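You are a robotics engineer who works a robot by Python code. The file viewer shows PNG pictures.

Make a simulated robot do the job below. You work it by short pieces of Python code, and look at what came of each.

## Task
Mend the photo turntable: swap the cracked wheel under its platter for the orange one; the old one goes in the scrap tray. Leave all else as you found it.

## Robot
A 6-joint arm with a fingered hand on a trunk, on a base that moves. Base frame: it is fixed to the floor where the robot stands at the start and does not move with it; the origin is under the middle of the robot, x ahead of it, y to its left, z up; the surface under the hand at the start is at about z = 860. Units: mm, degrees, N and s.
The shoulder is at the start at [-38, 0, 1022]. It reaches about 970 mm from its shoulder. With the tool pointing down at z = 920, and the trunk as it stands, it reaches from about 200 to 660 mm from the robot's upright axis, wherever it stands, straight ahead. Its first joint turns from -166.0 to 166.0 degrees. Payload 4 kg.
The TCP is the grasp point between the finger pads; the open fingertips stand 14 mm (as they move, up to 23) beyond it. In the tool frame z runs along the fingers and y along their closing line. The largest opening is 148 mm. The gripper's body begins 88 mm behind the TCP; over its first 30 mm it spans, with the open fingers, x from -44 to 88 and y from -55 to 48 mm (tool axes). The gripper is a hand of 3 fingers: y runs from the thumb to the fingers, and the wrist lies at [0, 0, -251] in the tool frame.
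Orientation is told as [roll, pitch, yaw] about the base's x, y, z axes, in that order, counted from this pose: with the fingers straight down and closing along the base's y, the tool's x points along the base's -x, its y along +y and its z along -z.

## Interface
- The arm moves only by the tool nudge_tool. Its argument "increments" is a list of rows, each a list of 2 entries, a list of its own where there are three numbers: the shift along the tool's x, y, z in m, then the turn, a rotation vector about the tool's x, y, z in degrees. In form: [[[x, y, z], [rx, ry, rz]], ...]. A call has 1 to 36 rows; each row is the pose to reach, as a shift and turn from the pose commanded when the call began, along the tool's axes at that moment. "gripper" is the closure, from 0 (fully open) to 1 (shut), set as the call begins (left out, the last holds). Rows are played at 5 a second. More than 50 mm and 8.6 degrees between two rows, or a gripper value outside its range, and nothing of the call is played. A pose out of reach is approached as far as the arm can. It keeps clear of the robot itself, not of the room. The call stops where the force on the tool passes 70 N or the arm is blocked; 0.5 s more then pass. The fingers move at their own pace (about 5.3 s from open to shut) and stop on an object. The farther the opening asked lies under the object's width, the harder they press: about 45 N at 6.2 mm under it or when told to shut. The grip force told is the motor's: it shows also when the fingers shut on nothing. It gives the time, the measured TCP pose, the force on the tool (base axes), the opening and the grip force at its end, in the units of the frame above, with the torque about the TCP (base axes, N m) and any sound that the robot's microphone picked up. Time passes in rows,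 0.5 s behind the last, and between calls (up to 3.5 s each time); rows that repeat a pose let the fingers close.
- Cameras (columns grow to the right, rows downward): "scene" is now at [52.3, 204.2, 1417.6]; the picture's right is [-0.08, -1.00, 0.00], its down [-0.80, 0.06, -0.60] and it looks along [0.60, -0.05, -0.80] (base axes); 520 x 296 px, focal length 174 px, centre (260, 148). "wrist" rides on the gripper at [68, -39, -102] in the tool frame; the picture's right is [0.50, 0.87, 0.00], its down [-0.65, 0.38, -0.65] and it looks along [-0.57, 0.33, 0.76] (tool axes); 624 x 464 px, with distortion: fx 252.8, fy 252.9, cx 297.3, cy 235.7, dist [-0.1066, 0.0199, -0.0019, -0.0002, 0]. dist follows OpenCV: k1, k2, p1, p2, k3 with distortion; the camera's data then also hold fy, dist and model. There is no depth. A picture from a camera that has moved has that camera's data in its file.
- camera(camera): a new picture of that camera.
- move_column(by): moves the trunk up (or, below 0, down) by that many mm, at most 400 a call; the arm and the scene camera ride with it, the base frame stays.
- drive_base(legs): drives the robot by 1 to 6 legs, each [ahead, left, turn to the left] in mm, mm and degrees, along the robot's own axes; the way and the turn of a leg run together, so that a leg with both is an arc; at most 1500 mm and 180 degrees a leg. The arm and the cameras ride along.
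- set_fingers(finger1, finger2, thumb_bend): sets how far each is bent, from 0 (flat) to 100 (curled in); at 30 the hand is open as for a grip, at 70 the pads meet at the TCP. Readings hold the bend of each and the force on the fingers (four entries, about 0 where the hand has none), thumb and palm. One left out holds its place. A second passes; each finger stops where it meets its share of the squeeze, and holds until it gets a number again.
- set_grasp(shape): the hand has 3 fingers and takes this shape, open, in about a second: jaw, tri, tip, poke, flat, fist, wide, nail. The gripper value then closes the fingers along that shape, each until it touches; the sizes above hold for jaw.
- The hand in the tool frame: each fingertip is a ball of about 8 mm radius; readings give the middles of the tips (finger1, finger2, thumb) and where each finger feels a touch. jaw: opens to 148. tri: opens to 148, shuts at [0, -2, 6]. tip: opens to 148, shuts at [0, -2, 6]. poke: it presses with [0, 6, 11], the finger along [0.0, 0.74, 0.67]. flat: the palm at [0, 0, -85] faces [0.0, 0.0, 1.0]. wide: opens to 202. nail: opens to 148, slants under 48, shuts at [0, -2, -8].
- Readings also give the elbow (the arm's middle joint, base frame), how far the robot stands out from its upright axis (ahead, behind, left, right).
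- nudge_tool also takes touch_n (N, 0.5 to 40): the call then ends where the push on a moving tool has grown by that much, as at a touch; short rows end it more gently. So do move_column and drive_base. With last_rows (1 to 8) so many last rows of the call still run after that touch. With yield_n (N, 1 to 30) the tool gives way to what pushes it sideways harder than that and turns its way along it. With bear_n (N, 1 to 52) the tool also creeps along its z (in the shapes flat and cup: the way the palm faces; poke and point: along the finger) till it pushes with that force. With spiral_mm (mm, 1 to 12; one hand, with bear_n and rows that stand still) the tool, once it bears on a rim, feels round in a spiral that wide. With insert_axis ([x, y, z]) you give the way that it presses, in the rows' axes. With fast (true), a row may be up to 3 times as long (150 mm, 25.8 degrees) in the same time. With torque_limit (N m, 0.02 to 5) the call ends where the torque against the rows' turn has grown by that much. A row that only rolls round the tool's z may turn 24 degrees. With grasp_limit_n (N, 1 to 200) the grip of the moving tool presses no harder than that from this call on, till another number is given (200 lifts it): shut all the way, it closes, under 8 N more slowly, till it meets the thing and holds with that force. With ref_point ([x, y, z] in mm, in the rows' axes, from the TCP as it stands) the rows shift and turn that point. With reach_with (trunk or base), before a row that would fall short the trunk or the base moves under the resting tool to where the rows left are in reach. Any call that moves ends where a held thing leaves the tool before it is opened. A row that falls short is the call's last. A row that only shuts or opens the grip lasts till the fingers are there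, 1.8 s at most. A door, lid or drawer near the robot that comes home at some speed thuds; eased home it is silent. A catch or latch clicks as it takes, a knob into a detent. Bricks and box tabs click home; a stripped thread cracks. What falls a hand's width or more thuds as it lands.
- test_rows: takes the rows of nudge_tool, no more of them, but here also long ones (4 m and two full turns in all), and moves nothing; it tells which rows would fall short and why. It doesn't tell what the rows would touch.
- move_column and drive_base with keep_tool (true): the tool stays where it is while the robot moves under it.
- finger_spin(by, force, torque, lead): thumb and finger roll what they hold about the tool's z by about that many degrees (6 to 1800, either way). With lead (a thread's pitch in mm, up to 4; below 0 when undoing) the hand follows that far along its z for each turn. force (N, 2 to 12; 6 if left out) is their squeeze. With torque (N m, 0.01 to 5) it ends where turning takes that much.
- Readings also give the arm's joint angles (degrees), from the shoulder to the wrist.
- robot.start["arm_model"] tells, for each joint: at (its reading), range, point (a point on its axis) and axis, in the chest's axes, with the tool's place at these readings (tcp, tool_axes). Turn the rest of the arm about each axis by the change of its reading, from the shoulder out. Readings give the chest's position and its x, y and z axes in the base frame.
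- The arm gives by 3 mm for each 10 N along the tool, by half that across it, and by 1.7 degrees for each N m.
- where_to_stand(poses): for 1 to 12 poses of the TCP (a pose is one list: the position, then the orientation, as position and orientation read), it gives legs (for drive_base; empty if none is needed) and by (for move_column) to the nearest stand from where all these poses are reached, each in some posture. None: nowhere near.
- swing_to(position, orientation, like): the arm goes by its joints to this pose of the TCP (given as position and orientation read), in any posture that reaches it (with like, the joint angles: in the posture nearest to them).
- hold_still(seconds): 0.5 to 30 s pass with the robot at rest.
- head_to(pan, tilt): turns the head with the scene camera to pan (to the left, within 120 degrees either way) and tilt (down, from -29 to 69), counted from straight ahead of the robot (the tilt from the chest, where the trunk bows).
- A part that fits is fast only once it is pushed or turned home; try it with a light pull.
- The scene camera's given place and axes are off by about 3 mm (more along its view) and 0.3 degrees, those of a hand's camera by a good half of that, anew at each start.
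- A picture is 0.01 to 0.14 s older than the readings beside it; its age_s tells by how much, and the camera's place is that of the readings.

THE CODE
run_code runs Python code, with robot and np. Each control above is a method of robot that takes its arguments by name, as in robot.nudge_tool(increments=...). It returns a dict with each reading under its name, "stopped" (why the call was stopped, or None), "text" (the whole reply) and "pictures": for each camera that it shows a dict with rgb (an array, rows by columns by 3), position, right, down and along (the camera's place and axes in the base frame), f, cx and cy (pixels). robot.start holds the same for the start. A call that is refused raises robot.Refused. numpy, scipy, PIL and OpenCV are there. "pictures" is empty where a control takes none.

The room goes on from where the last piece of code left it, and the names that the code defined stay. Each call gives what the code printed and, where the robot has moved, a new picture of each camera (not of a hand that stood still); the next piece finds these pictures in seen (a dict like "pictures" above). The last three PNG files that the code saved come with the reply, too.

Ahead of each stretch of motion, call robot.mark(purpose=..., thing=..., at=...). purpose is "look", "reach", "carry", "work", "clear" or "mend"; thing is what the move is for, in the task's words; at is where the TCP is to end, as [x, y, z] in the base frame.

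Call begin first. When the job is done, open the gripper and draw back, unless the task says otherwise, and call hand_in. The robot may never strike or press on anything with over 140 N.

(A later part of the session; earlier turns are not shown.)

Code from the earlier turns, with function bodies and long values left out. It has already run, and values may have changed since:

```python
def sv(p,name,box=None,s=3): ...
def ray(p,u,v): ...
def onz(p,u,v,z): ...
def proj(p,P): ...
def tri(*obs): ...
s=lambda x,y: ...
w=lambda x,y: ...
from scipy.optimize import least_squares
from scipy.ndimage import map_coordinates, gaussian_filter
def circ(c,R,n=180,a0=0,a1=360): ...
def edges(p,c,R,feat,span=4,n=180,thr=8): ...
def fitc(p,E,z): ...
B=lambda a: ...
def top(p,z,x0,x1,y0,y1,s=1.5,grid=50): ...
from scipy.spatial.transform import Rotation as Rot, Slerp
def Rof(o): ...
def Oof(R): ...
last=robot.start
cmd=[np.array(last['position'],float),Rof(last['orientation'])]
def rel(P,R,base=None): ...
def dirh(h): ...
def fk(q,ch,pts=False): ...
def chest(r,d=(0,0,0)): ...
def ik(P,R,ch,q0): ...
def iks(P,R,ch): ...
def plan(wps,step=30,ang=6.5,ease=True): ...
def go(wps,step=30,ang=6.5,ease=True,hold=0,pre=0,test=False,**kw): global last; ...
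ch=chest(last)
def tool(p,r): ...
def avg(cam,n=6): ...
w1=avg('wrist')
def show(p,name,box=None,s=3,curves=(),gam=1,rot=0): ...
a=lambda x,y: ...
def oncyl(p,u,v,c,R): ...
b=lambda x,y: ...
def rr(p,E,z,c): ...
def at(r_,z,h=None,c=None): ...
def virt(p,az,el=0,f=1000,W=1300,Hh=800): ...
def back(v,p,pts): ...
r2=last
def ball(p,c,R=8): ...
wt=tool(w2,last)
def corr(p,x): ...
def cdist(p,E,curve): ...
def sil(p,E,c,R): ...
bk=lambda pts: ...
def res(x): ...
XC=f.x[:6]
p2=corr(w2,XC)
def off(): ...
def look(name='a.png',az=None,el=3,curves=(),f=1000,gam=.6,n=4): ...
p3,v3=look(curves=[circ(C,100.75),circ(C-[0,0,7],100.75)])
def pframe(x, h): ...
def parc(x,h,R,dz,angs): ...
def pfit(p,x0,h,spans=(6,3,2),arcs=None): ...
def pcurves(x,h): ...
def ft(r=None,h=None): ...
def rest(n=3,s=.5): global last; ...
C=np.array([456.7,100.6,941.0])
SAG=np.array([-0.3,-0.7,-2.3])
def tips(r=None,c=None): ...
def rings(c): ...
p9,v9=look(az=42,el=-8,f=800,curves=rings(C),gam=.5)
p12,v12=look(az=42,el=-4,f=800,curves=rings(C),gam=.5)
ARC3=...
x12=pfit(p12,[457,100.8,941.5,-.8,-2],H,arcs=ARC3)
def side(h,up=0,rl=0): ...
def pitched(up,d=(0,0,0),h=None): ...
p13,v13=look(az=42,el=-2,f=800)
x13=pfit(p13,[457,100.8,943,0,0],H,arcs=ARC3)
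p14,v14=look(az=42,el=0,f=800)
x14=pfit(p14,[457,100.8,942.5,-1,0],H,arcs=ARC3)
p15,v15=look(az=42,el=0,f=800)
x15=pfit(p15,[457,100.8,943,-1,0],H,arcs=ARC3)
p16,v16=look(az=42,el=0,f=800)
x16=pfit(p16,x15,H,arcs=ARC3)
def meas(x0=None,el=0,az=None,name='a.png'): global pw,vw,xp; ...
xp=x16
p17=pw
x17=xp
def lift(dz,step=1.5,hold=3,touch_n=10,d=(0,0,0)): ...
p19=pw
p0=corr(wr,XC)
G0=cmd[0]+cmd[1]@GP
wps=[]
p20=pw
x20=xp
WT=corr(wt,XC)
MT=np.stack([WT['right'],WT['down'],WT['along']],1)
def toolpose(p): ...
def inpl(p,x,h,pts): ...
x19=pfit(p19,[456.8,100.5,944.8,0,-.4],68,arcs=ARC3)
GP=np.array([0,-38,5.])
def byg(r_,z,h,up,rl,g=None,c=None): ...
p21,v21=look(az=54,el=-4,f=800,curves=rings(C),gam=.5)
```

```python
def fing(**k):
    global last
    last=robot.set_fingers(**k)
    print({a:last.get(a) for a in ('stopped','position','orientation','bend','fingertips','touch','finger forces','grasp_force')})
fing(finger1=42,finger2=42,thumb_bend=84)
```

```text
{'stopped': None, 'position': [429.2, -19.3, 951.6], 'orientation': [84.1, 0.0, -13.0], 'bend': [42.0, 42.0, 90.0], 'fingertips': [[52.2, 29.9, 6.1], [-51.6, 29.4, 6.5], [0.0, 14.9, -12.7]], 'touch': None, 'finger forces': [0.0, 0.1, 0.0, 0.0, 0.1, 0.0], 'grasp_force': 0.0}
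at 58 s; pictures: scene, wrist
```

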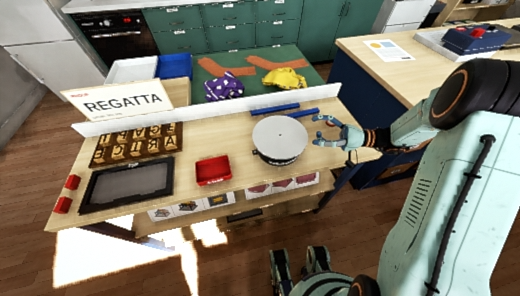

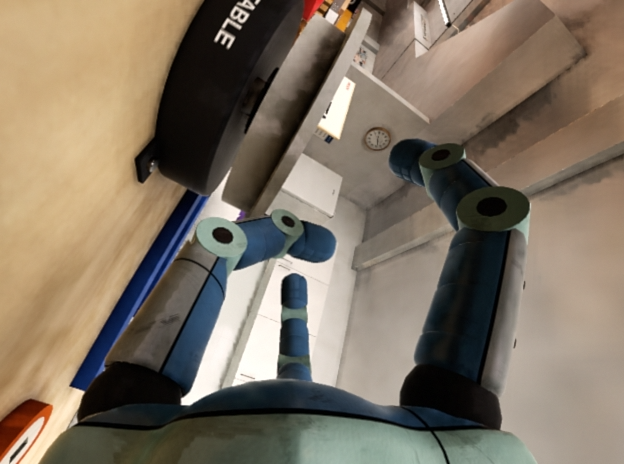

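```python
H=47;UP=1;RL=180
for h,r_,z,up in ((47,125,966,1),(47,68,965,1),(47,68,965,10),(47,68,1020,10)): print(*iks(at(r_,z,h),side(h,up,180),ch))
D=np.array([430,-128,0.])
for h in (20,30):
    for r_,z,up in ((68,917,10),(120,917,0),(68,1020,10)): print('DN',h,*iks(at(r_,z,h,D),side(h,up,180),ch))
wps=[(at(130,972,70)-SAG,side(70,-4,45)),(at(130,974,62)-SAG,side(62,-2,90)),(at(127,971,54)-SAG,side(54,0,135)),(at(118,964,H)-SAG,side(H,UP,RL))]
go(wps,ang=8.2,test=True)
robot.mark(purpose='reach',thing='platter',at=list(at(68,964)))
r=go(wps,ang=8.2,gripper=0.05);ft();tips()
p22,v22=look(az=H+22,el=-15,f=800,curves=rings(C),gam=.9)
```

```text
[  35.   25.  143.  -82.  -95. -176.] [98. 95.  4.] 0.0
[  25.   24.  141.  -71.  -92. -174.] [109.  92.   6.] 0.0
[  25.   17.  142.  -73.  -81. -168.] [107.  81.  12.] 0.0
[  26.    7.  141.  -76.  -79. -157.] [104.  79.  23.] 0.0
DN 20 [-128. -162.  144.   73.  -84.  -21.] [-107.   84.  159.] 0.0
DN 20 [  62.   39.  143.  -82. -101.  174.] [ 98. 101.  -6.] 0.0
DN 20 [-124. -143.  144.   75.  -90.   -2.] [-105.   90.  178.] 0.0
DN 30 [  54.   31.  134.  -84.  -88. -171.] [96. 88.  9.] 0.0
DN 30 [  62.   40.  132.  -91. -100. -178.] [ 89. 100.   2.] 0.0
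DN 30 [  57.   14.  135.  -87.  -88. -154.] [93. 88. 26.] 0.0
24 would fall short: row 24 (row 24: joint 6 at its end (1 is at the shoulder); short by 2.0 mm and 164.0 degrees; another posture of the arm reaches the last pose; with reach_with the robot looks for a place from which the rows are in reach)
fingertips at the last pose, as now bent (base frame): [[418.0, -17.0, 933.0], [342.0, 54.0, 933.0], [367.0, 5.0, 948.0]]
clock: 63.4
position: [378.0, 15.6, 962.7]
orientation: [-89.2, 0.0, 137.0]
contact_force: [0.2, 0.1, 0.3]
ft_torque: [0.04, -0.01, -0.02]
opening: 140.8
grasp_force: 0.0
shape: jaw
bend: [32.0, 32.0, 32.0]
finger forces: [0.0, 0.0, 0.0, 0.0, 0.0, 0.1]
fingertips: [[67.9, 38.2, 5.6], [-67.9, 38.3, 6.0], [0.1, -77.8, 6.0]]
joint angles: [34.1, 25.2, 0.0, 143.0, 99.7, 94.8, 3.7]
elbow: [182.4, -109.7, 1306.5]
joints allow a turn about the tool's z of: [160.0, -170.0]
trunk travel left (down, up): [-172.0, 145.0]
robot x, y, heading: [-0.9, 0.8, 0.3]
stands out: [443.0, 313.0, 340.0, 260.0]
chest position: [-67.9, -0.0, 1027.1]
chest axes: [[0.9821, 0.0, -0.1886], [0.0, 1.0, 0.0], [0.1886, 0.0, 0.9821]]
head pan, tilt: [-4.5, 53.3]
F fwd,left,up [ 0.21 -0.08  0.3 ] T [ 0.02 -0.04 -0.02]
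tips out,left,z [[110.8, -68.3, 924.4], [110.4, 67.5, 924.3], [108.8, -0.5, 1040.4]]
at 63 s; pictures: scene, wrist, a.png
```

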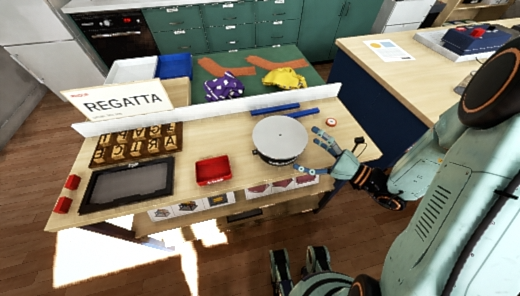

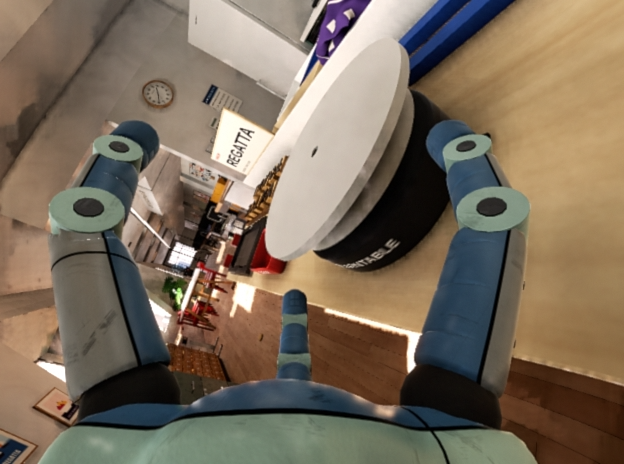

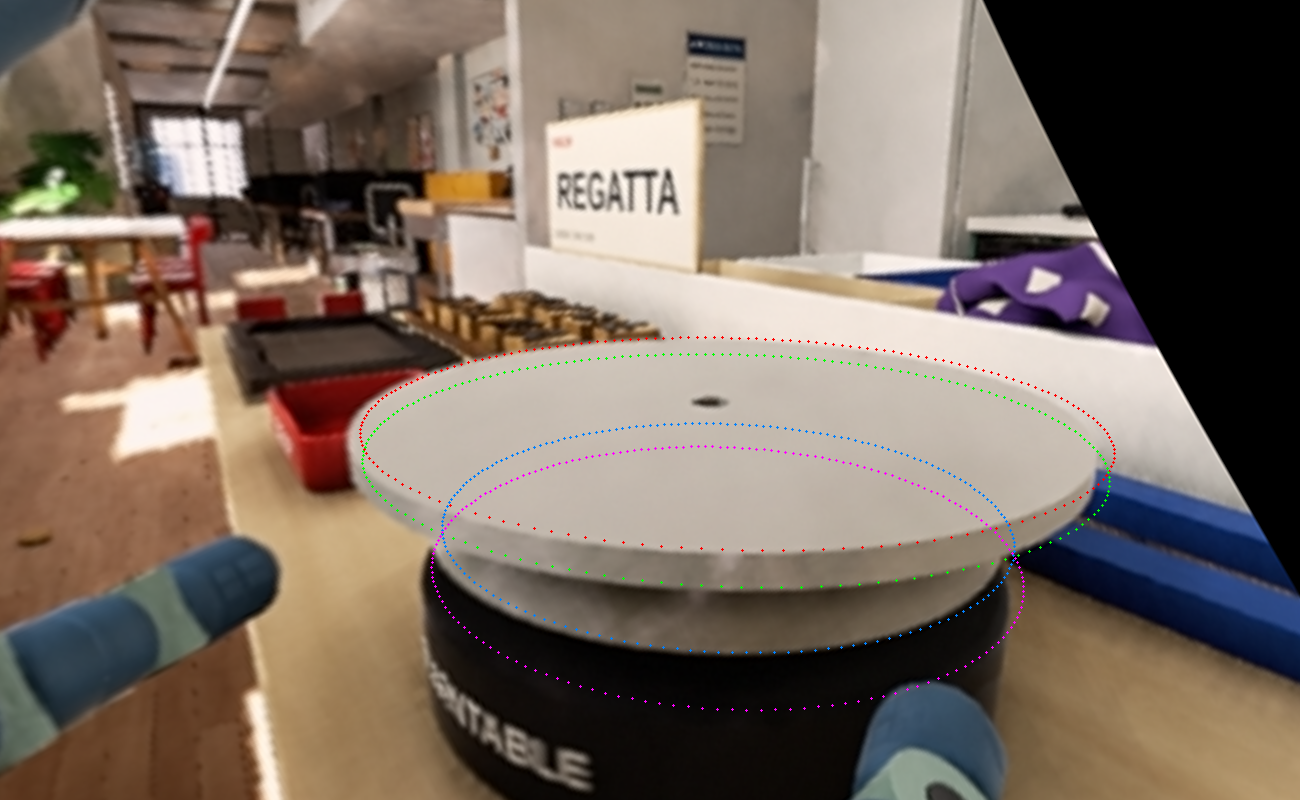

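```python
DIM=dict(R=100.75,t=7.,Rs=82.2,hs=31.8)
def blocked(o,P,c,M,R,z0,z1):
    t=np.linspace(0.02,0.995,260)[None,:,None];X=(o+(P[:,None]-o)*t-c)@M
    return ((np.hypot(X[...,0],X[...,1])<R)&(X[...,2]>z0)&(X[...,2]<z1)).any(1)
def snap(p,Pf,an,vis,sp,thr=5):
    im=np.asarray(p['rgb']).astype(float);P=proj(p,Pf(an));T=proj(p,Pf(an+.5))-P
    N=np.stack([T[:,1],-T[:,0]],1);N/=np.linalg.norm(N,axis=1)[:,None];t=np.arange(-sp,sp+.01,.1);out=[]
    for a_,u,n,ok in zip(an,P,N,vis):
        xy=u+t[:,None]*n
        if not ok or xy.min()<1 or xy[:,0].max()>im.shape[1]-2 or xy[:,1].max()>im.shape[0]-2: continue
        V=np.stack([gaussian_filter(map_coordinates(im[...,k],[xy[:,1],xy[:,0]],order=1),4,mode='nearest') for k in range(3)],1)
        if (V[:,2]-V[:,0]).max()>12 or (V[:,1]-V[:,0]).max()>5: continue
        g=np.linalg.norm(np.gradient(V,t,axis=0),axis=1)/1.73;i=g.argmax()
        if g[i]>thr and 3<i<len(t)-4: out.append((a_,*xy[i],*n))
    return np.array(out).reshape(-1,5)
def pcirc(d): return [(d['R'],0),(d['R'],-d['t']),(d['Rs'],-d['hs'])]
def pobs(p,x,h,sp,d=None):
    d=d or DIM;c,M=pframe(x,h);an=np.arange(0,360,3.);O=[]
    for R,dz in pcirc(d):
        P=parc(x,h,R,dz,an);o=p['position']
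        vis=~(blocked(o,P,c,M,d['R']-.2,-d['t']+.1,-.1)|blocked(o,P,c,M,d['Rs']-.2,-d['hs']+.1,-1)|blocked(o,P,np.r_[C[:2],0],np.eye(3),85,861,898))
        O.append(snap(p,lambda a:parc(x,h,R,dz,a),an,vis,sp))
    return O
def pres(p,x,h,O,d=None): return np.concatenate([((proj(p,parc(x,h,R,dz,o[:,0]))-o[:,1:3])*o[:,3:]).sum(1) for (R,dz),o in zip(pcirc(d or DIM),O) if len(o)])
def pfit2(p,x0,h,spans=(4,2.5,2,1.6),q=False):
    x=np.array(x0,float)
    for sp in spans:
        O=pobs(p,x,h,sp);s=least_squares(lambda y:pres(p,y,h,O),x,loss='cauchy',f_scale=.4);x=s.x
    if not q: print('platter',x,[len(o) for o in O],round(np.median(abs(s.fun)),2))
    return x,O
PS=[p0,corr(w1,XC),p2,p3,p9,p21,p22];OS=[]
for p,dx in zip(PS,[(0,0),(-1,-1),(-1,-1),(0,0),(0,0),(-2,0),(-3.5,1.3)]):
    x,O=pfit2(p,[C[0]+dx[0],C[1]+dx[1],941,0,0],47);OS.append(O)
def res(y):
    d=dict(zip(['R','t','Rs','hs'],y[9:13]));out=[(y[:3]+XC[:3])/1.8,(y[3:6]+XC[3:6])/.22]
    for i,(p,O) in enumerate(zip(PS,OS)):
        e=y[13+6*i:19+6*i];out+=[e[:3]/.35,e[3:]/.15,np.clip(pres(corr(p,y[:6]+e),[*y[6:9],0,0],47,O,d),-50,50)/.7]
    tp=np.array([(190+u/6-.5,140+v/6-.5) for u,v in[(930,297),(630,673),(318,287)]])
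    out.append((proj(corr(WT,y[:6]),r2['fingertips'])-tp).ravel()/1.5)
    return np.concatenate(out)
f2=least_squares(res,np.r_[np.zeros(6),C,100.75,7,82.2,31.8,np.zeros(6*len(PS))],loss='soft_l1',f_scale=2)
print(f2.x[:13],XC+f2.x[:6]);print(f2.x[13:].reshape(-1,6))
```

```text
platter [456.78 101.25 940.08  -2.07  -0.12] [77, 0, 0] 0.1
platter [455.22  99.53 941.19  -0.11  -0.14] [81, 31, 28] 0.1
platter [456.24 101.41 941.94   0.43  -0.09] [44, 66, 87] 0.21
platter [456.68 100.6  941.41   0.3   -0.01] [42, 61, 74] 0.2
platter [455.76 100.56 941.56  -0.15   0.01] [101, 42, 38] 0.22
platter [455.29 100.79 941.83   0.11  -0.04] [42, 64, 30] 0.27
platter [453.55 102.36 940.25   0.04  -0.04] [115, 36, 45] 0.1
[  0.55  -1.63   0.89  -0.02  -0.19   0.02 454.96 100.85 940.74  99.99   7.13  81.84  31.42] [ 1.47  0.15  2.07 -0.12  0.15  0.04]
[[ 0.17  0.12 -0.09 -0.04  0.15  0.11]
 [ 0.11 -0.3   0.91 -0.04  0.16  0.02]
 [ 0.76  0.46 -0.07  0.1  -0.25 -0.11]
 [ 0.6   0.3  -0.43  0.11 -0.08 -0.02]
 [-0.66 -0.49  0.03 -0.13  0.2   0.03]
 [-0.43 -0.18  0.38 -0.08 -0.09 -0.04]
 [ 0.09 -0.08 -0.46  0.11  0.2   0.05]]
at 63 s; pictures: none, as the robot has not moved
```

```python
XC_old=XC.copy();XC=XC+f2.x[:6];C=np.array([455.0,100.85,940.75]);DIM=dict(R=100.,t=7.1,Rs=81.9,hs=31.5)
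WT=corr(wt,XC); MT=np.stack([WT['right'],WT['down'],WT['along']],1)
def pcurves(x,h): return [parc(x,h,R,dz,np.arange(0,360,2.)) for R,dz in pcirc(DIM)]
def meas(x0=None,el=-22,name='a.png',spans=(5,3,2,1.6)):
    global xp,pw,vw
    pw,vw=look(az=H+26,el=el,f=700)
    xp,_=pfit2(pw,xp if x0 is None else x0,H,spans); show(vw,name,None,1,pcurves(xp,H),gam=.8)
print(off());SAG=np.array([.8,0,-3.2])
r=go([(at(95,961.7)-SAG,None),(at(67,961.7)-SAG,None)],step=5,hold=2,touch_n=5);ft();tips()
meas([*C,0,0])
```

```text
[ 1.48  0.6  -3.6 ]
clock: 66.1
position: [408.9, 50.8, 962.6]
orientation: [-89.1, 0.0, 137.0]
contact_force: [-0.3, -0.4, -1.5]
mean force: [-0.42, 0.08, -0.06]
ft_torque: [-0.01, 0.0, -0.03]
opening: 140.8
grasp_force: 0.1
shape: jaw
bend: [32.0, 32.0, 32.0]
finger forces: [0.1, 0.1, 0.0, 0.0, 0.0, 0.0]
fingertips: [[67.9, 38.2, 5.6], [-67.9, 38.3, 6.0], [0.1, -77.8, 6.0]]
joint angles: [25.1, 24.9, 0.0, 141.5, 108.5, 92.4, 5.0]
elbow: [196.0, -83.6, 1309.4]
joints allow a turn about the tool's z of: [160.0, -170.0]
trunk travel left (down, up): [-172.0, 145.0]
robot x, y, heading: [-0.9, 0.8, 0.3]
stands out: [475.0, 313.0, 340.0, 260.0]
chest position: [-67.9, -0.0, 1027.1]
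chest axes: [[0.9821, 0.0, -0.1886], [0.0, 1.0, 0.0], [0.1886, 0.0, 0.9821]]
head pan, tilt: [-4.5, 53.3]
F fwd,left,up [-0.23  0.36 -0.06] T [-0.01  0.01 -0.03]
tips out,left,z [[63.0, -68.3, 924.3], [62.6, 67.5, 924.2], [60.8, -0.5, 1040.3]]
platter [453.1  100.17 940.04   0.18   0.04] [111, 34, 23] 0.12
at 66 s; pictures: scene, wrist, a.png
```

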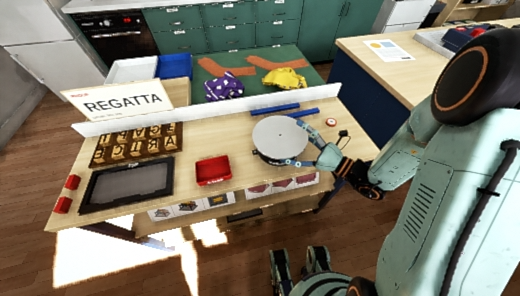

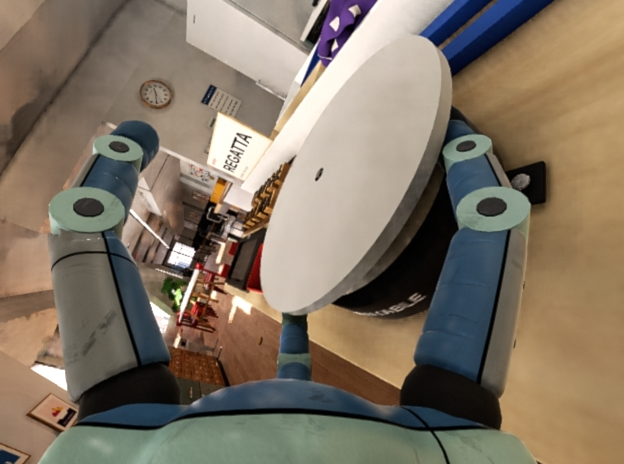

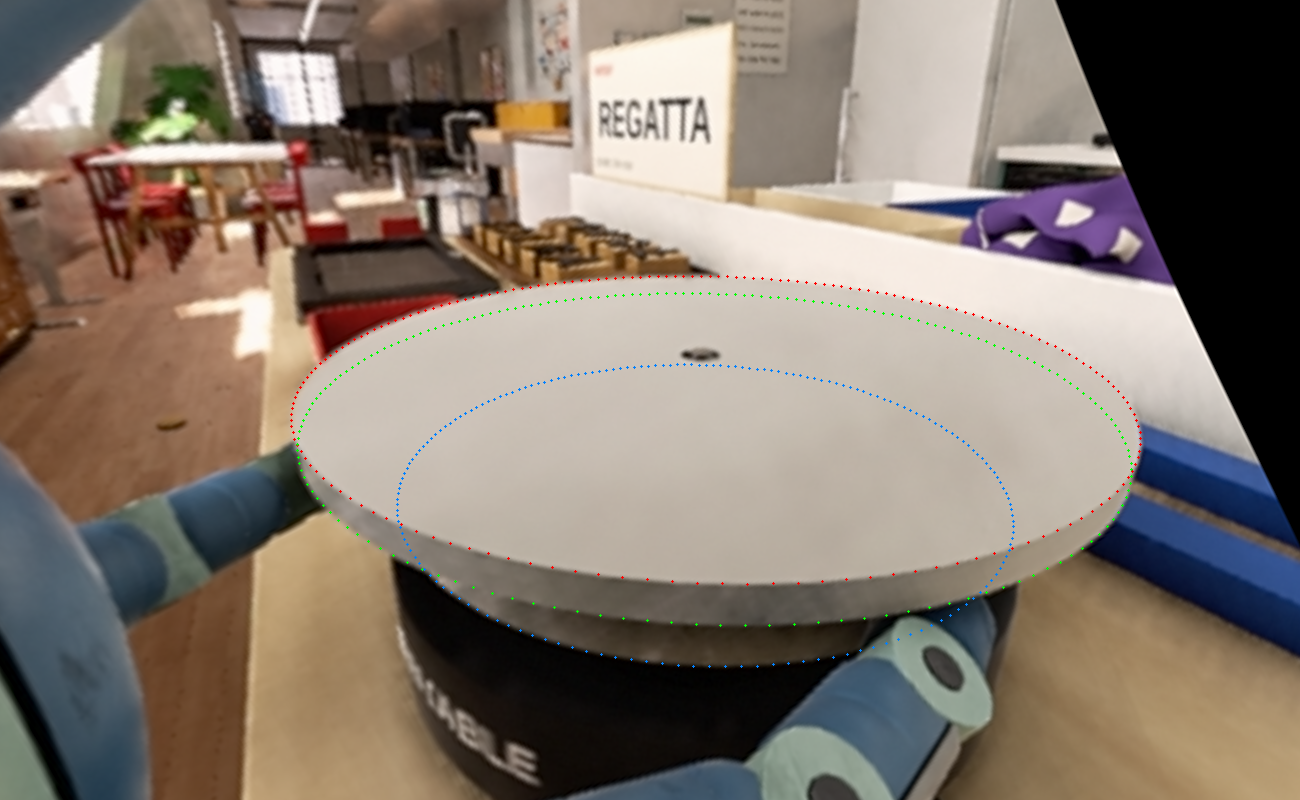

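```python
pA=pw;xA=xp.copy();rA=last;cmdA=[cmd[0].copy(),cmd[1].copy()]
fing(thumb_bend=84)
robot.mark(purpose='carry',thing='platter',at=list(at(68,1015)))
GP=np.array([0,27,-3.]);UP=6
r=go([pitched(UP,[0,0,2.5])],step=1,ang=1.2,hold=4,touch_n=10);ft();tips()
meas(xp+[0,0,1,0,0])
```

```text
{'stopped': None, 'position': [408.9, 50.8, 962.5], 'orientation': [-89.1, 0.0, 137.0], 'bend': [32.0, 32.0, 81.0], 'fingertips': [[67.9, 38.2, 5.6], [-67.9, 38.3, 6.0], [-0.5, 6.6, -6.0]], 'touch': None, 'finger forces': [0.0, 0.1, 0.1, 0.0, 0.1, 0.1], 'grasp_force': 0.0}
clock: 69.2
position: [409.3, 52.8, 963.9]
orientation: [-84.2, 0.1, 137.1]
contact_force: [0.6, -0.6, 0.3]
mean force: [-0.22, -0.17, 0.16]
ft_torque: [0.0, 0.0, 0.01]
opening: 59.2
grasp_force: 0.1
shape: fingers
bend: [32.0, 32.0, 84.0]
finger forces: [0.0, 0.1, 0.1, 0.0, 0.1, 0.0]
fingertips: [[67.9, 38.2, 5.6], [-67.9, 38.3, 6.0], [-0.3, 14.3, -11.9]]
joint angles: [24.8, 20.3, 0.0, 141.8, 108.0, 86.0, 9.0]
elbow: [174.2, -68.3, 1325.6]
joints allow a turn about the tool's z of: [160.0, -180.0]
trunk travel left (down, up): [-172.0, 145.0]
robot x, y, heading: [-0.9, 0.8, 0.3]
stands out: [475.0, 313.0, 340.0, 260.0]
chest position: [-67.9, -0.0, 1027.1]
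chest axes: [[0.9821, 0.0, -0.1886], [0.0, 1.0, 0.0], [0.1886, 0.0, 0.9821]]
head pan, tilt: [-4.5, 53.3]
F fwd,left,up [-0.27  0.04  0.16] T [0.   0.   0.01]
tips out,left,z [[64.5, -67.3, 925.4], [64.3, 68.5, 925.1], [79.6, 0.9, 950.9]]
platter [454.73 101.38 939.74   0.18   0.07] [98, 29, 20] 0.1
at 69 s; pictures: scene, wrist, a.png
```

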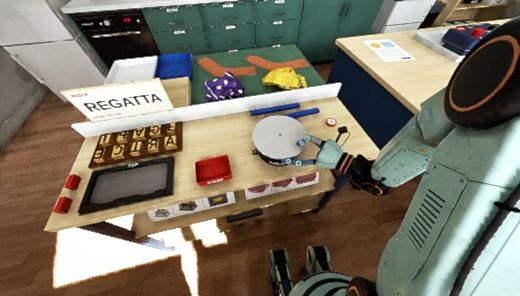

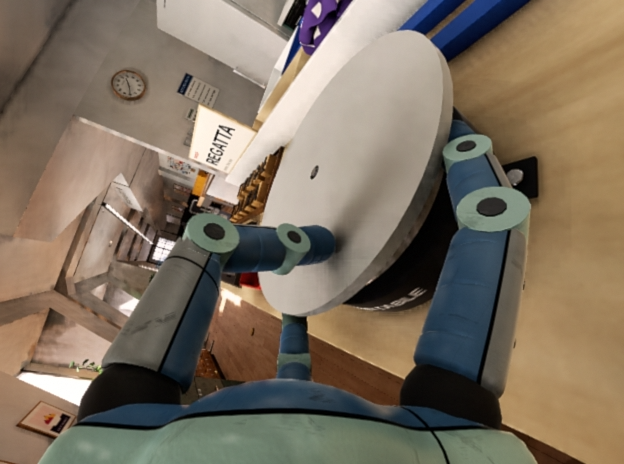

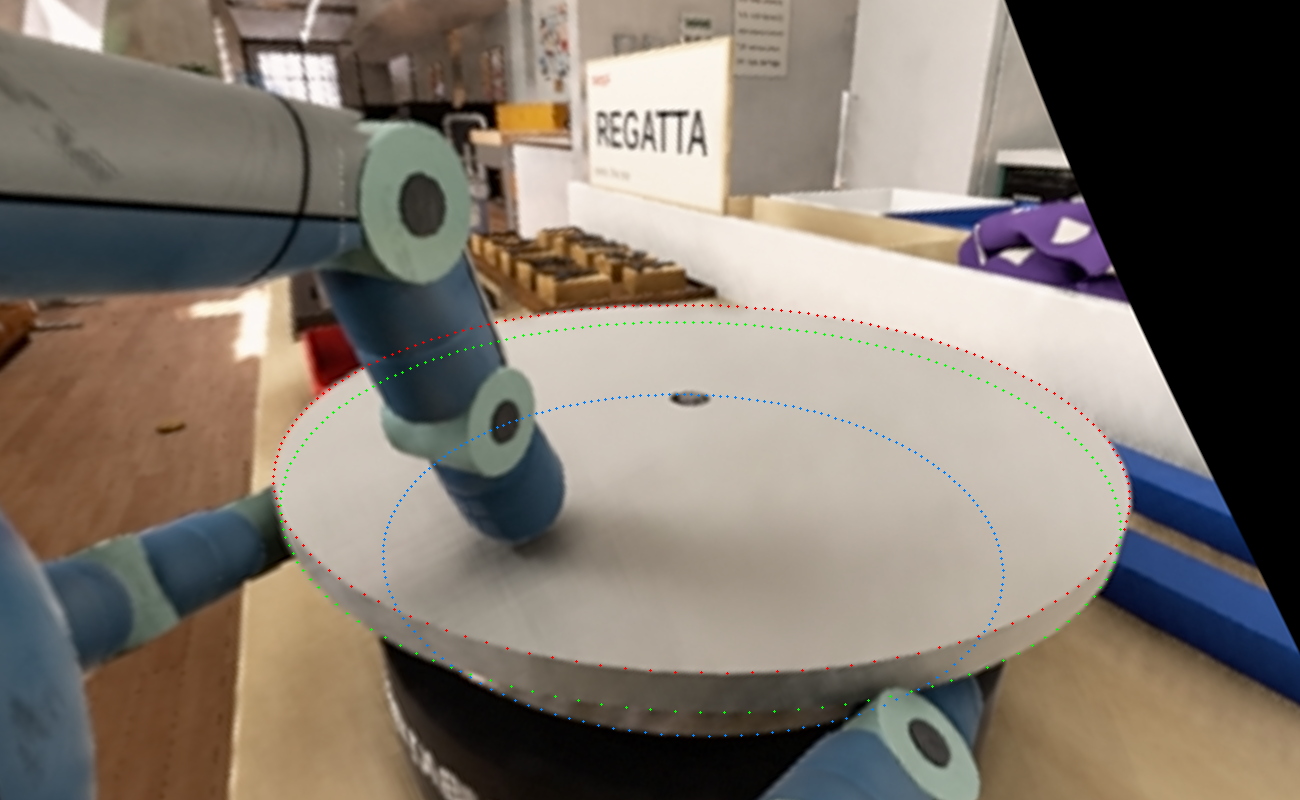

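```python
def side(h,up=0,rl=0): return Rof([90+up,0,h-90])@Rot.from_euler('z',rl,degrees=True).as_matrix()
fing(thumb_bend=87)
GP=np.array([0,38.3,5.8]);UP=3
r=go([pitched(UP,dirh(H)*3+[0,0,2.5])],step=1.5,ang=1.5,hold=4,touch_n=10);ft();tips()
meas(xp+[0,0,1,0,0])
```

```text
{'stopped': None, 'position': [409.3, 52.8, 963.9], 'orientation': [-84.2, 0.1, 137.1], 'bend': [32.0, 32.0, 87.0], 'fingertips': [[67.9, 38.2, 5.6], [-67.9, 38.3, 6.0], [0.3, 16.5, -13.5]], 'touch': [None, None, [0.2, 23.9, -11.1]], 'finger forces': [0.1, 0.1, 0.0, 0.0, 0.4, 0.1], 'grasp_force': 0.2}
clock: 73.2
position: [408.5, 51.9, 966.6]
orientation: [-93.3, 0.2, 137.0]
contact_force: [0.1, -0.1, 0.9]
mean force: [-0.24, -0.16, -0.03]
ft_torque: [0.03, 0.01, 0.0]
opening: 59.6
grasp_force: 0.8
shape: fingers
bend: [32.0, 32.0, 85.0]
finger forces: [0.4, 0.3, 0.0, 0.0, 0.4, 0.0]
fingertips: [[68.2, 40.2, 5.9], [-68.0, 39.7, 5.5], [-0.1, 16.1, -14.3]]
touch: [[67.3, 33.6, 6.1], [-68.2, 31.6, 4.2], -]
joint angles: [24.9, 27.5, 0.0, 140.9, 108.9, 96.9, 3.0]
elbow: [204.3, -88.7, 1295.9]
joints allow a turn about the tool's z of: [170.0, -170.0]
trunk travel left (down, up): [-172.0, 145.0]
robot x, y, heading: [-0.9, 0.8, 0.3]
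stands out: [477.0, 313.0, 340.0, 260.0]
chest position: [-67.9, -0.0, 1027.1]
chest axes: [[0.9821, 0.0, -0.1886], [0.0, 1.0, 0.0], [0.1886, 0.0, 0.9821]]
head pan, tilt: [-4.5, 53.3]
F fwd,left,up [-0.28  0.07 -0.03] T [ 0.03 -0.02  0.  ]
tips out,left,z [[59.3, -67.7, 927.0], [59.7, 68.5, 927.0], [80.9, 0.7, 949.7]]
platter [454.41 101.02 940.68   0.08   0.14] [100, 31, 22] 0.11
at 73 s; pictures: scene, wrist, a.png
```

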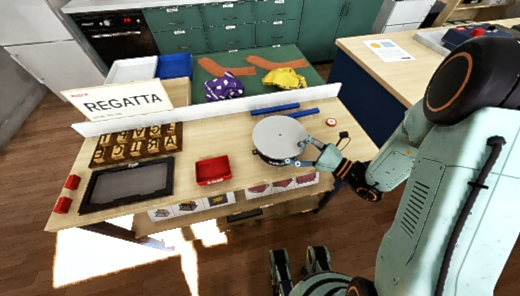

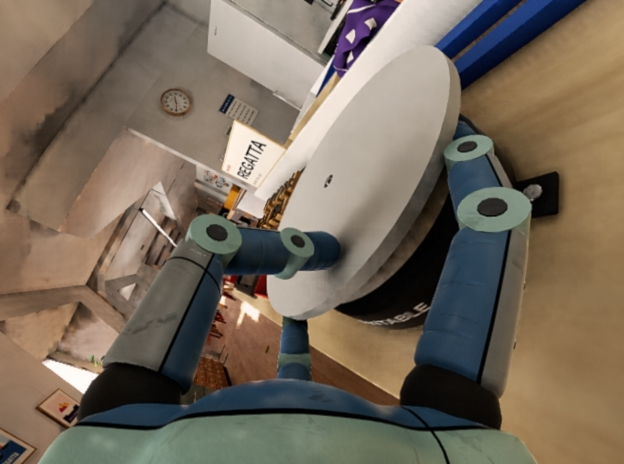

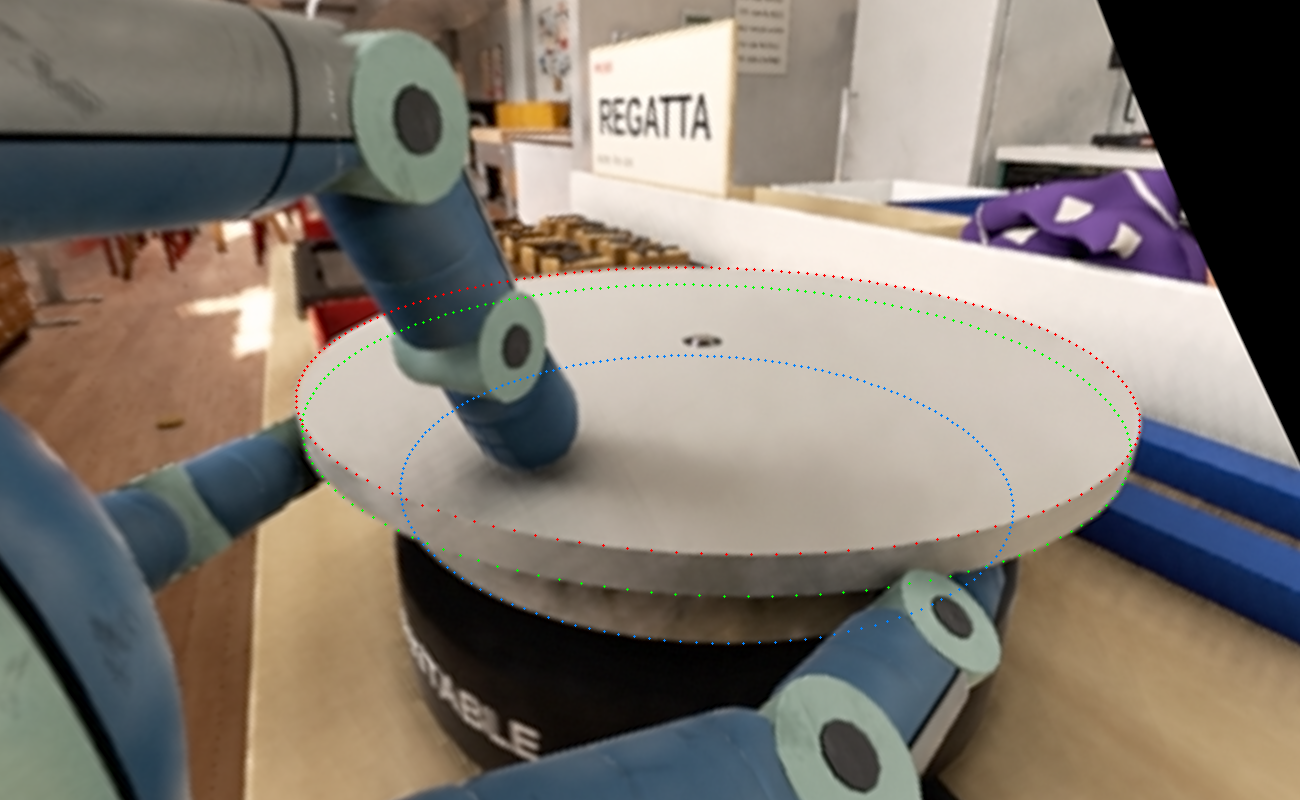

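```python
fing(thumb_bend=91)
UP=8
r=go([pitched(UP,[0,0,2])],step=1.5,ang=1.3,hold=4,touch_n=10);ft();tips()
meas(xp+[0,0,1,0,0])
```

```text
{'stopped': None, 'position': [408.9, 53.3, 966.4], 'orientation': [-93.1, 0.0, 137.1], 'bend': [31.0, 31.0, 94.0], 'fingertips': [[68.4, 42.7, 4.9], [-67.6, 42.2, 5.9], [0.0, 19.7, -23.9]], 'touch': [[66.6, 35.2, -6.5], [-66.6, 34.5, -4.3], [-0.4, 28.2, -18.9]], 'finger forces': [3.0, 2.8, 0.0, 0.0, 10.1, 0.0], 'grasp_force': 8.4}
clock: 76.2
position: [405.5, 49.9, 968.3]
orientation: [-97.8, -0.1, 136.9]
contact_force: [1.9, 1.1, 3.6]
mean force: [1.77, 0.94, 3.08]
ft_torque: [-0.12, 0.05, -0.05]
opening: 62.5
grasp_force: 9.9
shape: fingers
bend: [31.0, 31.0, 93.0]
finger forces: [3.9, 4.1, 0.0, 0.1, 11.8, 0.0]
fingertips: [[68.0, 44.2, 4.4], [-68.3, 44.2, 4.4], [0.3, 21.4, -24.0]]
touch: [[68.3, 36.8, -0.3], [-68.1, 36.9, 0.6], [0.3, 27.1, -18.9]]
joint angles: [24.7, 30.9, 0.0, 140.3, 108.9, 102.4, 0.6]
elbow: [218.1, -93.6, 1278.4]
joints allow a turn about the tool's z of: [170.0, -170.0]
trunk travel left (down, up): [-172.0, 145.0]
robot x, y, heading: [-0.9, 0.8, 0.3]
stands out: [477.0, 313.0, 340.0, 260.0]
chest position: [-67.9, 0.1, 1027.1]
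chest axes: [[0.9821, 0.0, -0.1886], [0.0, 1.0, -0.0001], [0.1886, 0.0001, 0.9821]]
head pan, tilt: [-4.5, 53.3]
F fwd,left,up [ 1.89 -0.65  3.08] T [-0.05  0.12 -0.05]
tips out,left,z [[60.8, -66.5, 925.0], [60.5, 69.8, 925.2], [91.9, 1.2, 943.8]]
platter [453.71  99.22 941.7    2.7    0.09] [100, 31, 22] 0.12
at 76 s; pictures: scene, wrist, a.png
```

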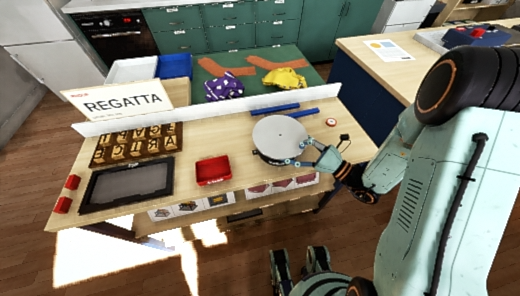

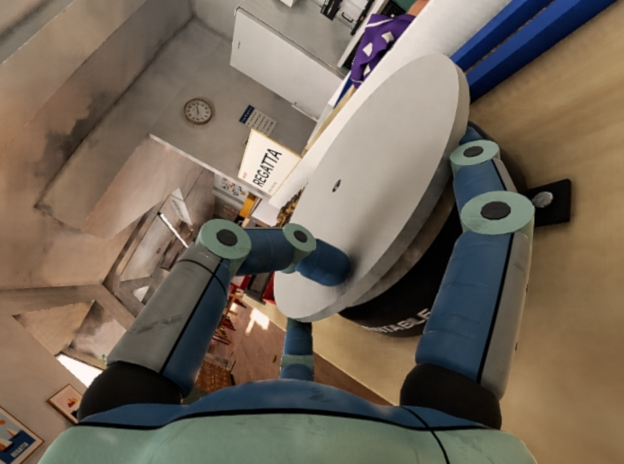

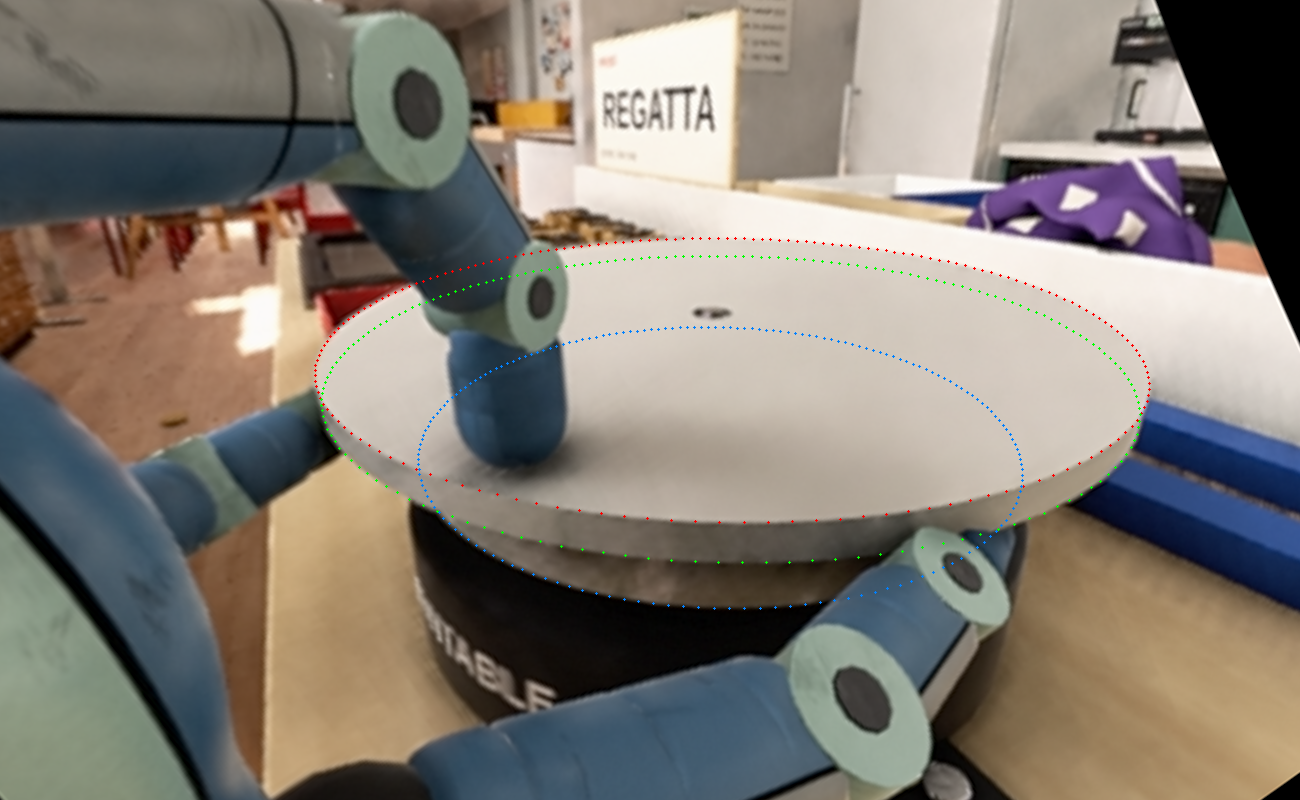

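```python
r=go([pitched(UP,dirh(H)*1.2+[0,0,9])],step=1.5,hold=4,touch_n=12);ft();tips()
meas(xp+[0,0,2,-2.7,0])
```

```text
clock: 78.9
position: [406.6, 49.2, 974.7]
orientation: [-97.8, -0.2, 136.9]
contact_force: [1.0, 0.3, -5.1]
mean force: [0.19, 0.7, -2.92]
ft_torque: [-0.07, 0.03, 0.01]
opening: 59.2
grasp_force: 4.3
shape: fingers
bend: [31.0, 30.0, 100.0]
finger forces: [3.2, 3.7, 0.0, 0.0, 2.1, 0.0]
fingertips: [[68.3, 45.0, 5.0], [-68.9, 46.2, 5.7], [-0.2, 22.2, -13.4]]
touch: [[68.1, 38.9, 5.6], [-68.4, 39.4, 3.0], [-0.4, 27.7, -14.9]]
joint angles: [24.8, 29.6, 0.0, 140.5, 109.0, 102.1, 1.6]
elbow: [216.5, -91.9, 1285.0]
joints allow a turn about the tool's z of: [170.0, -170.0]
trunk travel left (down, up): [-172.0, 145.0]
robot x, y, heading: [-0.9, 0.8, 0.3]
stands out: [478.0, 313.0, 340.0, 260.0]
chest position: [-67.5, 0.2, 1027.1]
chest axes: [[0.982, 0.0, -0.1889], [0.0, 1.0, -0.0002], [0.1889, 0.0002, 0.982]]
head pan, tilt: [-4.5, 53.3]
F fwd,left,up [ 0.64  0.34 -2.92] T [-0.03  0.07  0.01]
tips out,left,z [[59.8, -68.0, 930.6], [58.7, 69.2, 929.9], [81.0, 0.5, 950.9]]
platter [454.68 101.84 941.41  -2.22   0.31] [101, 29, 26] 0.11
at 79 s; pictures: scene, wrist, a.png
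```

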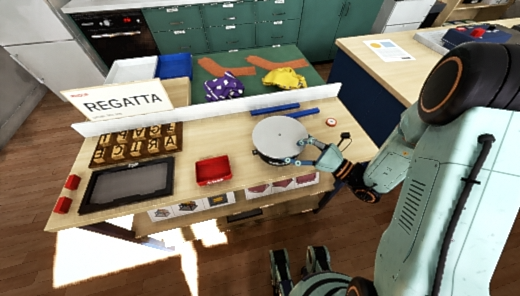

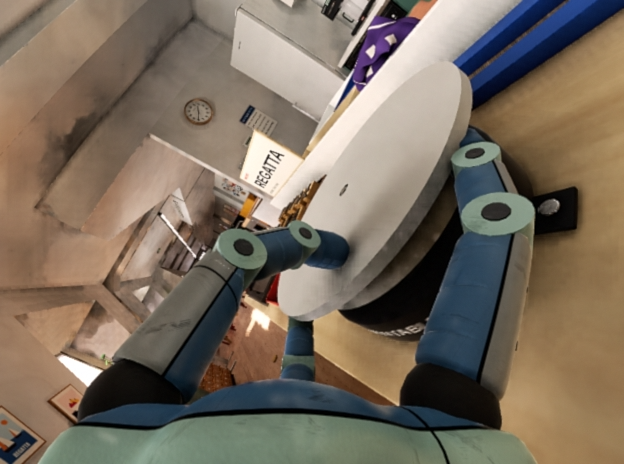

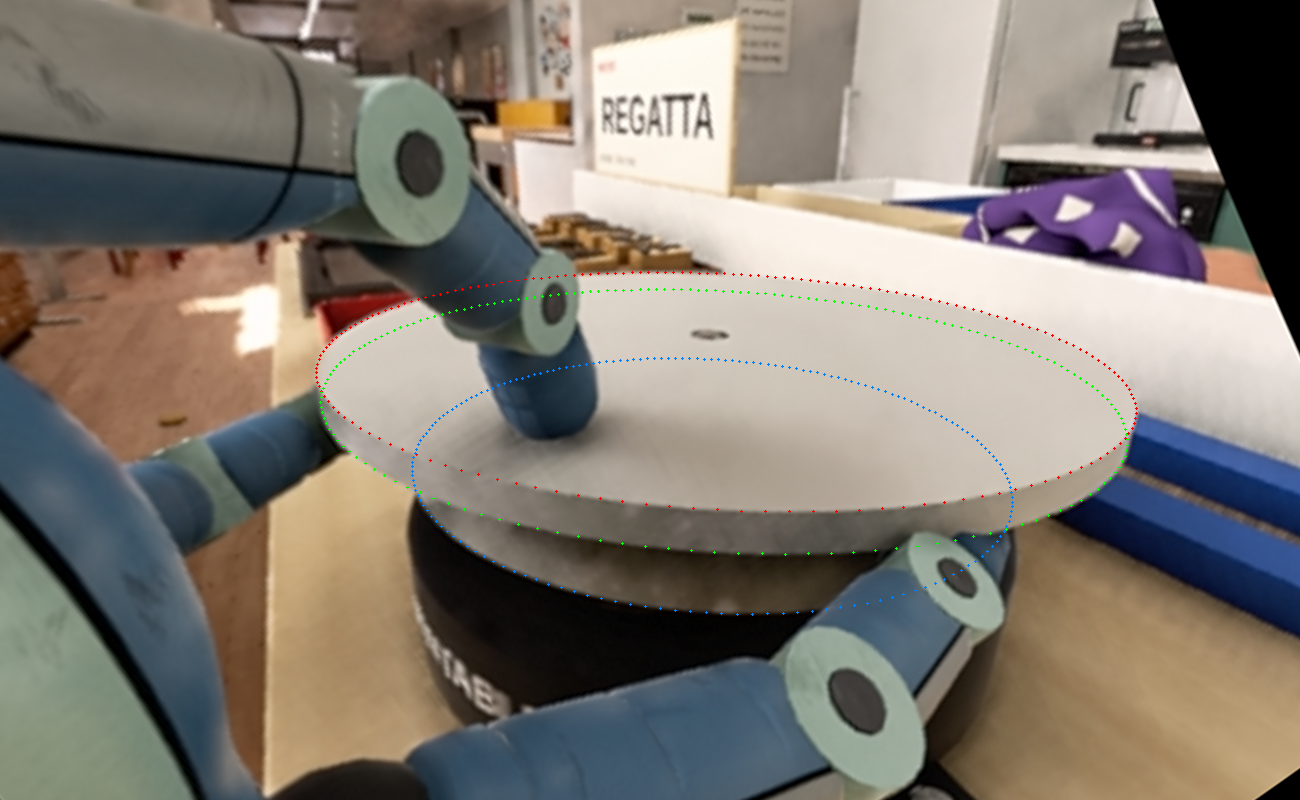

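```python
def st(s=.5):
    global last
    last=robot.hold_still(seconds=s)
    print({a:last.get(a) for a in ('clock','bend','fingertips','finger forces','grasp_force')});ft()
st();st();st()
meas(xp)
```

```text
{'clock': 79.4, 'bend': [31.0, 30.0, 91.0], 'fingertips': [[68.4, 43.6, 5.3], [-67.5, 44.8, 4.8], [-0.7, 12.1, -14.3]], 'finger forces': [3.1, 3.6, 0.1, 0.0, 0.1, 0.1], 'grasp_force': 2.6}
F fwd,left,up [ 1.31 -0.05 -6.  ] T [-0.06  0.04 -0.01]
{'clock': 79.9, 'bend': [31.0, 30.0, 89.0], 'fingertips': [[67.8, 44.1, 4.6], [-67.5, 44.8, 4.8], [-0.2, 21.0, -22.0]], 'finger forces': [4.3, 4.6, 0.0, 0.0, 4.2, 0.1], 'grasp_force': 6.8}
F fwd,left,up [ 0.86 -0.39 -5.58] T [-0.06  0.11 -0.06]
{'clock': 80.4, 'bend': [31.0, 30.0, 97.0], 'fingertips': [[67.8, 44.1, 4.6], [-67.5, 44.8, 4.8], [0.0, 21.2, -19.6]], 'finger forces': [3.8, 4.3, 0.0, 0.0, 3.4, 0.0], 'grasp_force': 5.4}
F fwd,left,up [ 0.88 -0.3  -5.13] T [-0.08  0.07 -0.05]
platter [454.56 102.33 941.12  -2.4    0.14] [102, 31, 27] 0.12
at 80 s; pictures: scene, wrist, a.png
```

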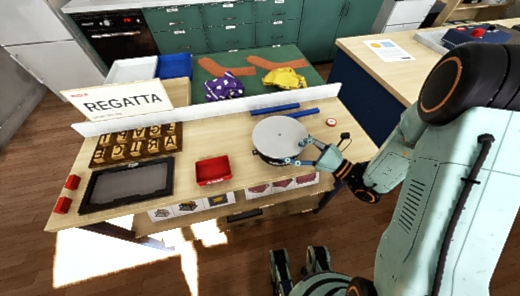

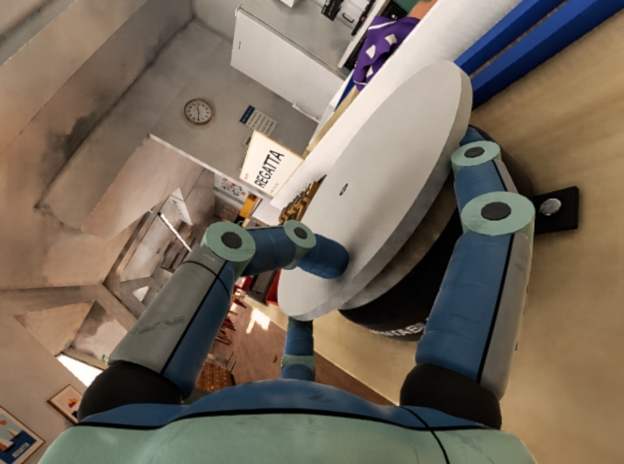

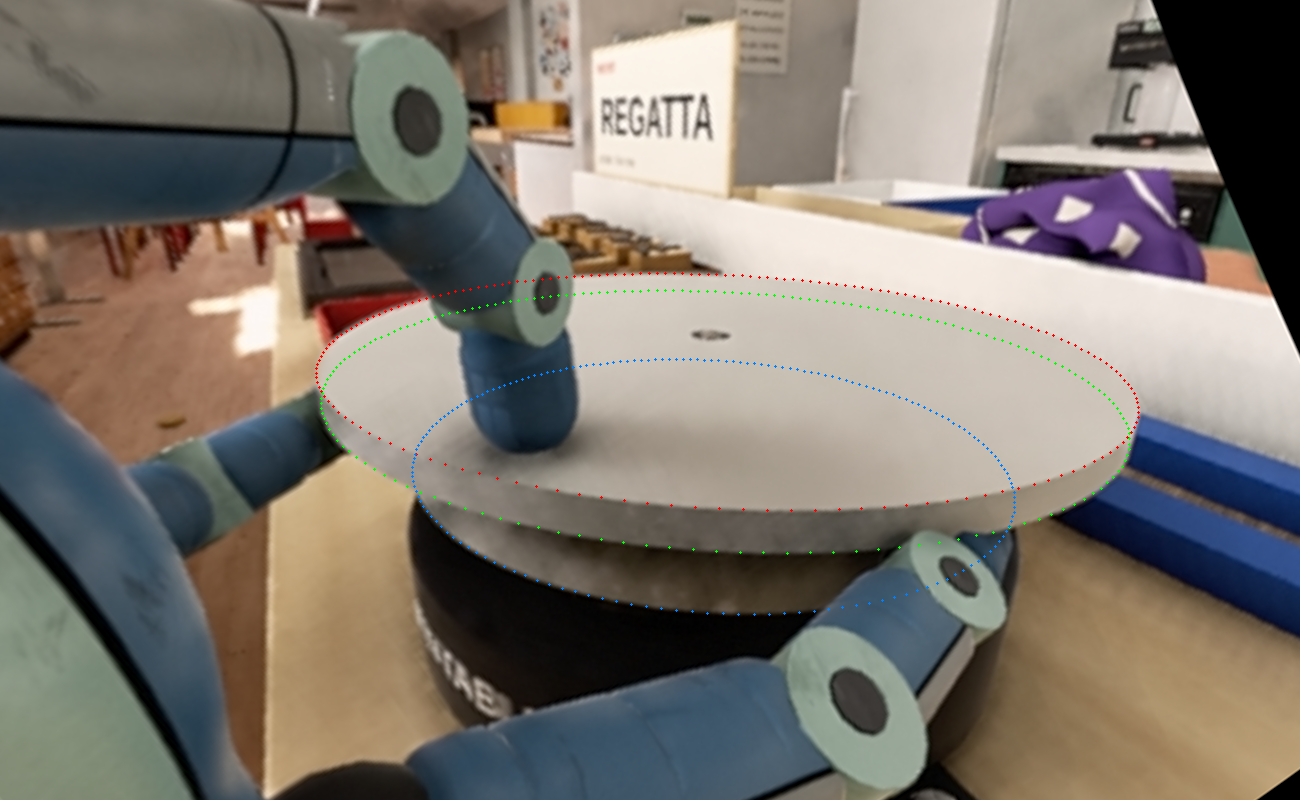

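```python
last=robot.nudge_tool(increments=[[[0,0,0],[0,0,0]]],grasp_limit_n=12);print(last['fingertips'],last['finger forces'],last['shape'])
fing(thumb_bend=100)
st();st();st();tips()
meas(xp+[0,0,0,2,0])
```

```text
[[67.8, 44.1, 4.6], [-67.5, 44.8, 4.8], [0.0, 21.2, -19.6]] [4.0, 4.3, 0.0, 0.0, 3.9, 0.1] fingers
{'stopped': None, 'position': [406.6, 49.1, 974.2], 'orientation': [-97.7, -0.3, 136.9], 'bend': [30.0, 30.0, 100.0], 'fingertips': [[67.3, 46.6, 3.8], [-67.5, 47.2, 4.9], [-0.2, 25.5, -20.2]], 'touch': [[68.0, 41.2, -0.4], [-68.0, 39.4, -0.3], [-0.2, 30.9, -17.0]], 'finger forces': [6.9, 6.8, 0.0, 0.1, 10.7, 0.1], 'grasp_force': 11.8}
{'clock': 82.0, 'bend': [30.0, 29.0, 100.0], 'fingertips': [[67.9, 48.1, 4.3], [-67.2, 47.6, 3.8], [0.1, 26.5, -20.5]], 'finger forces': [7.1, 7.2, 0.0, 0.0, 11.3, 0.1], 'grasp_force': 12.5}
F fwd,left,up [ 0.25  0.05 -2.8 ] T [-0.02  0.17  0.  ]
{'clock': 82.5, 'bend': [30.0, 29.0, 100.0], 'fingertips': [[67.9, 48.1, 4.3], [-67.2, 47.6, 3.8], [-0.1, 24.4, -20.3]], 'finger forces': [6.7, 6.5, 0.0, 0.0, 10.4, 0.0], 'grasp_force': 11.5}
F fwd,left,up [ 0.82 -0.3  -3.01] T [-0.06  0.17  0.  ]
{'clock': 83.0, 'bend': [29.0, 29.0, 100.0], 'fingertips': [[67.9, 48.1, 4.3], [-67.2, 47.6, 3.8], [0.7, 25.6, -21.0]], 'finger forces': [7.1, 7.2, 0.0, 0.0, 11.3, 0.0], 'grasp_force': 12.9}
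F fwd,left,up [ 0.05  0.32 -2.77] T [-0.01  0.2  -0.01]
tips out,left,z [[60.2, -67.6, 926.9], [60.8, 67.5, 927.8], [88.3, -0.5, 946.0]]
platter [453.57 101.51 941.97   1.     0.4 ] [102, 32, 22] 0.1
at 83 s; pictures: scene, wrist, a.png
```

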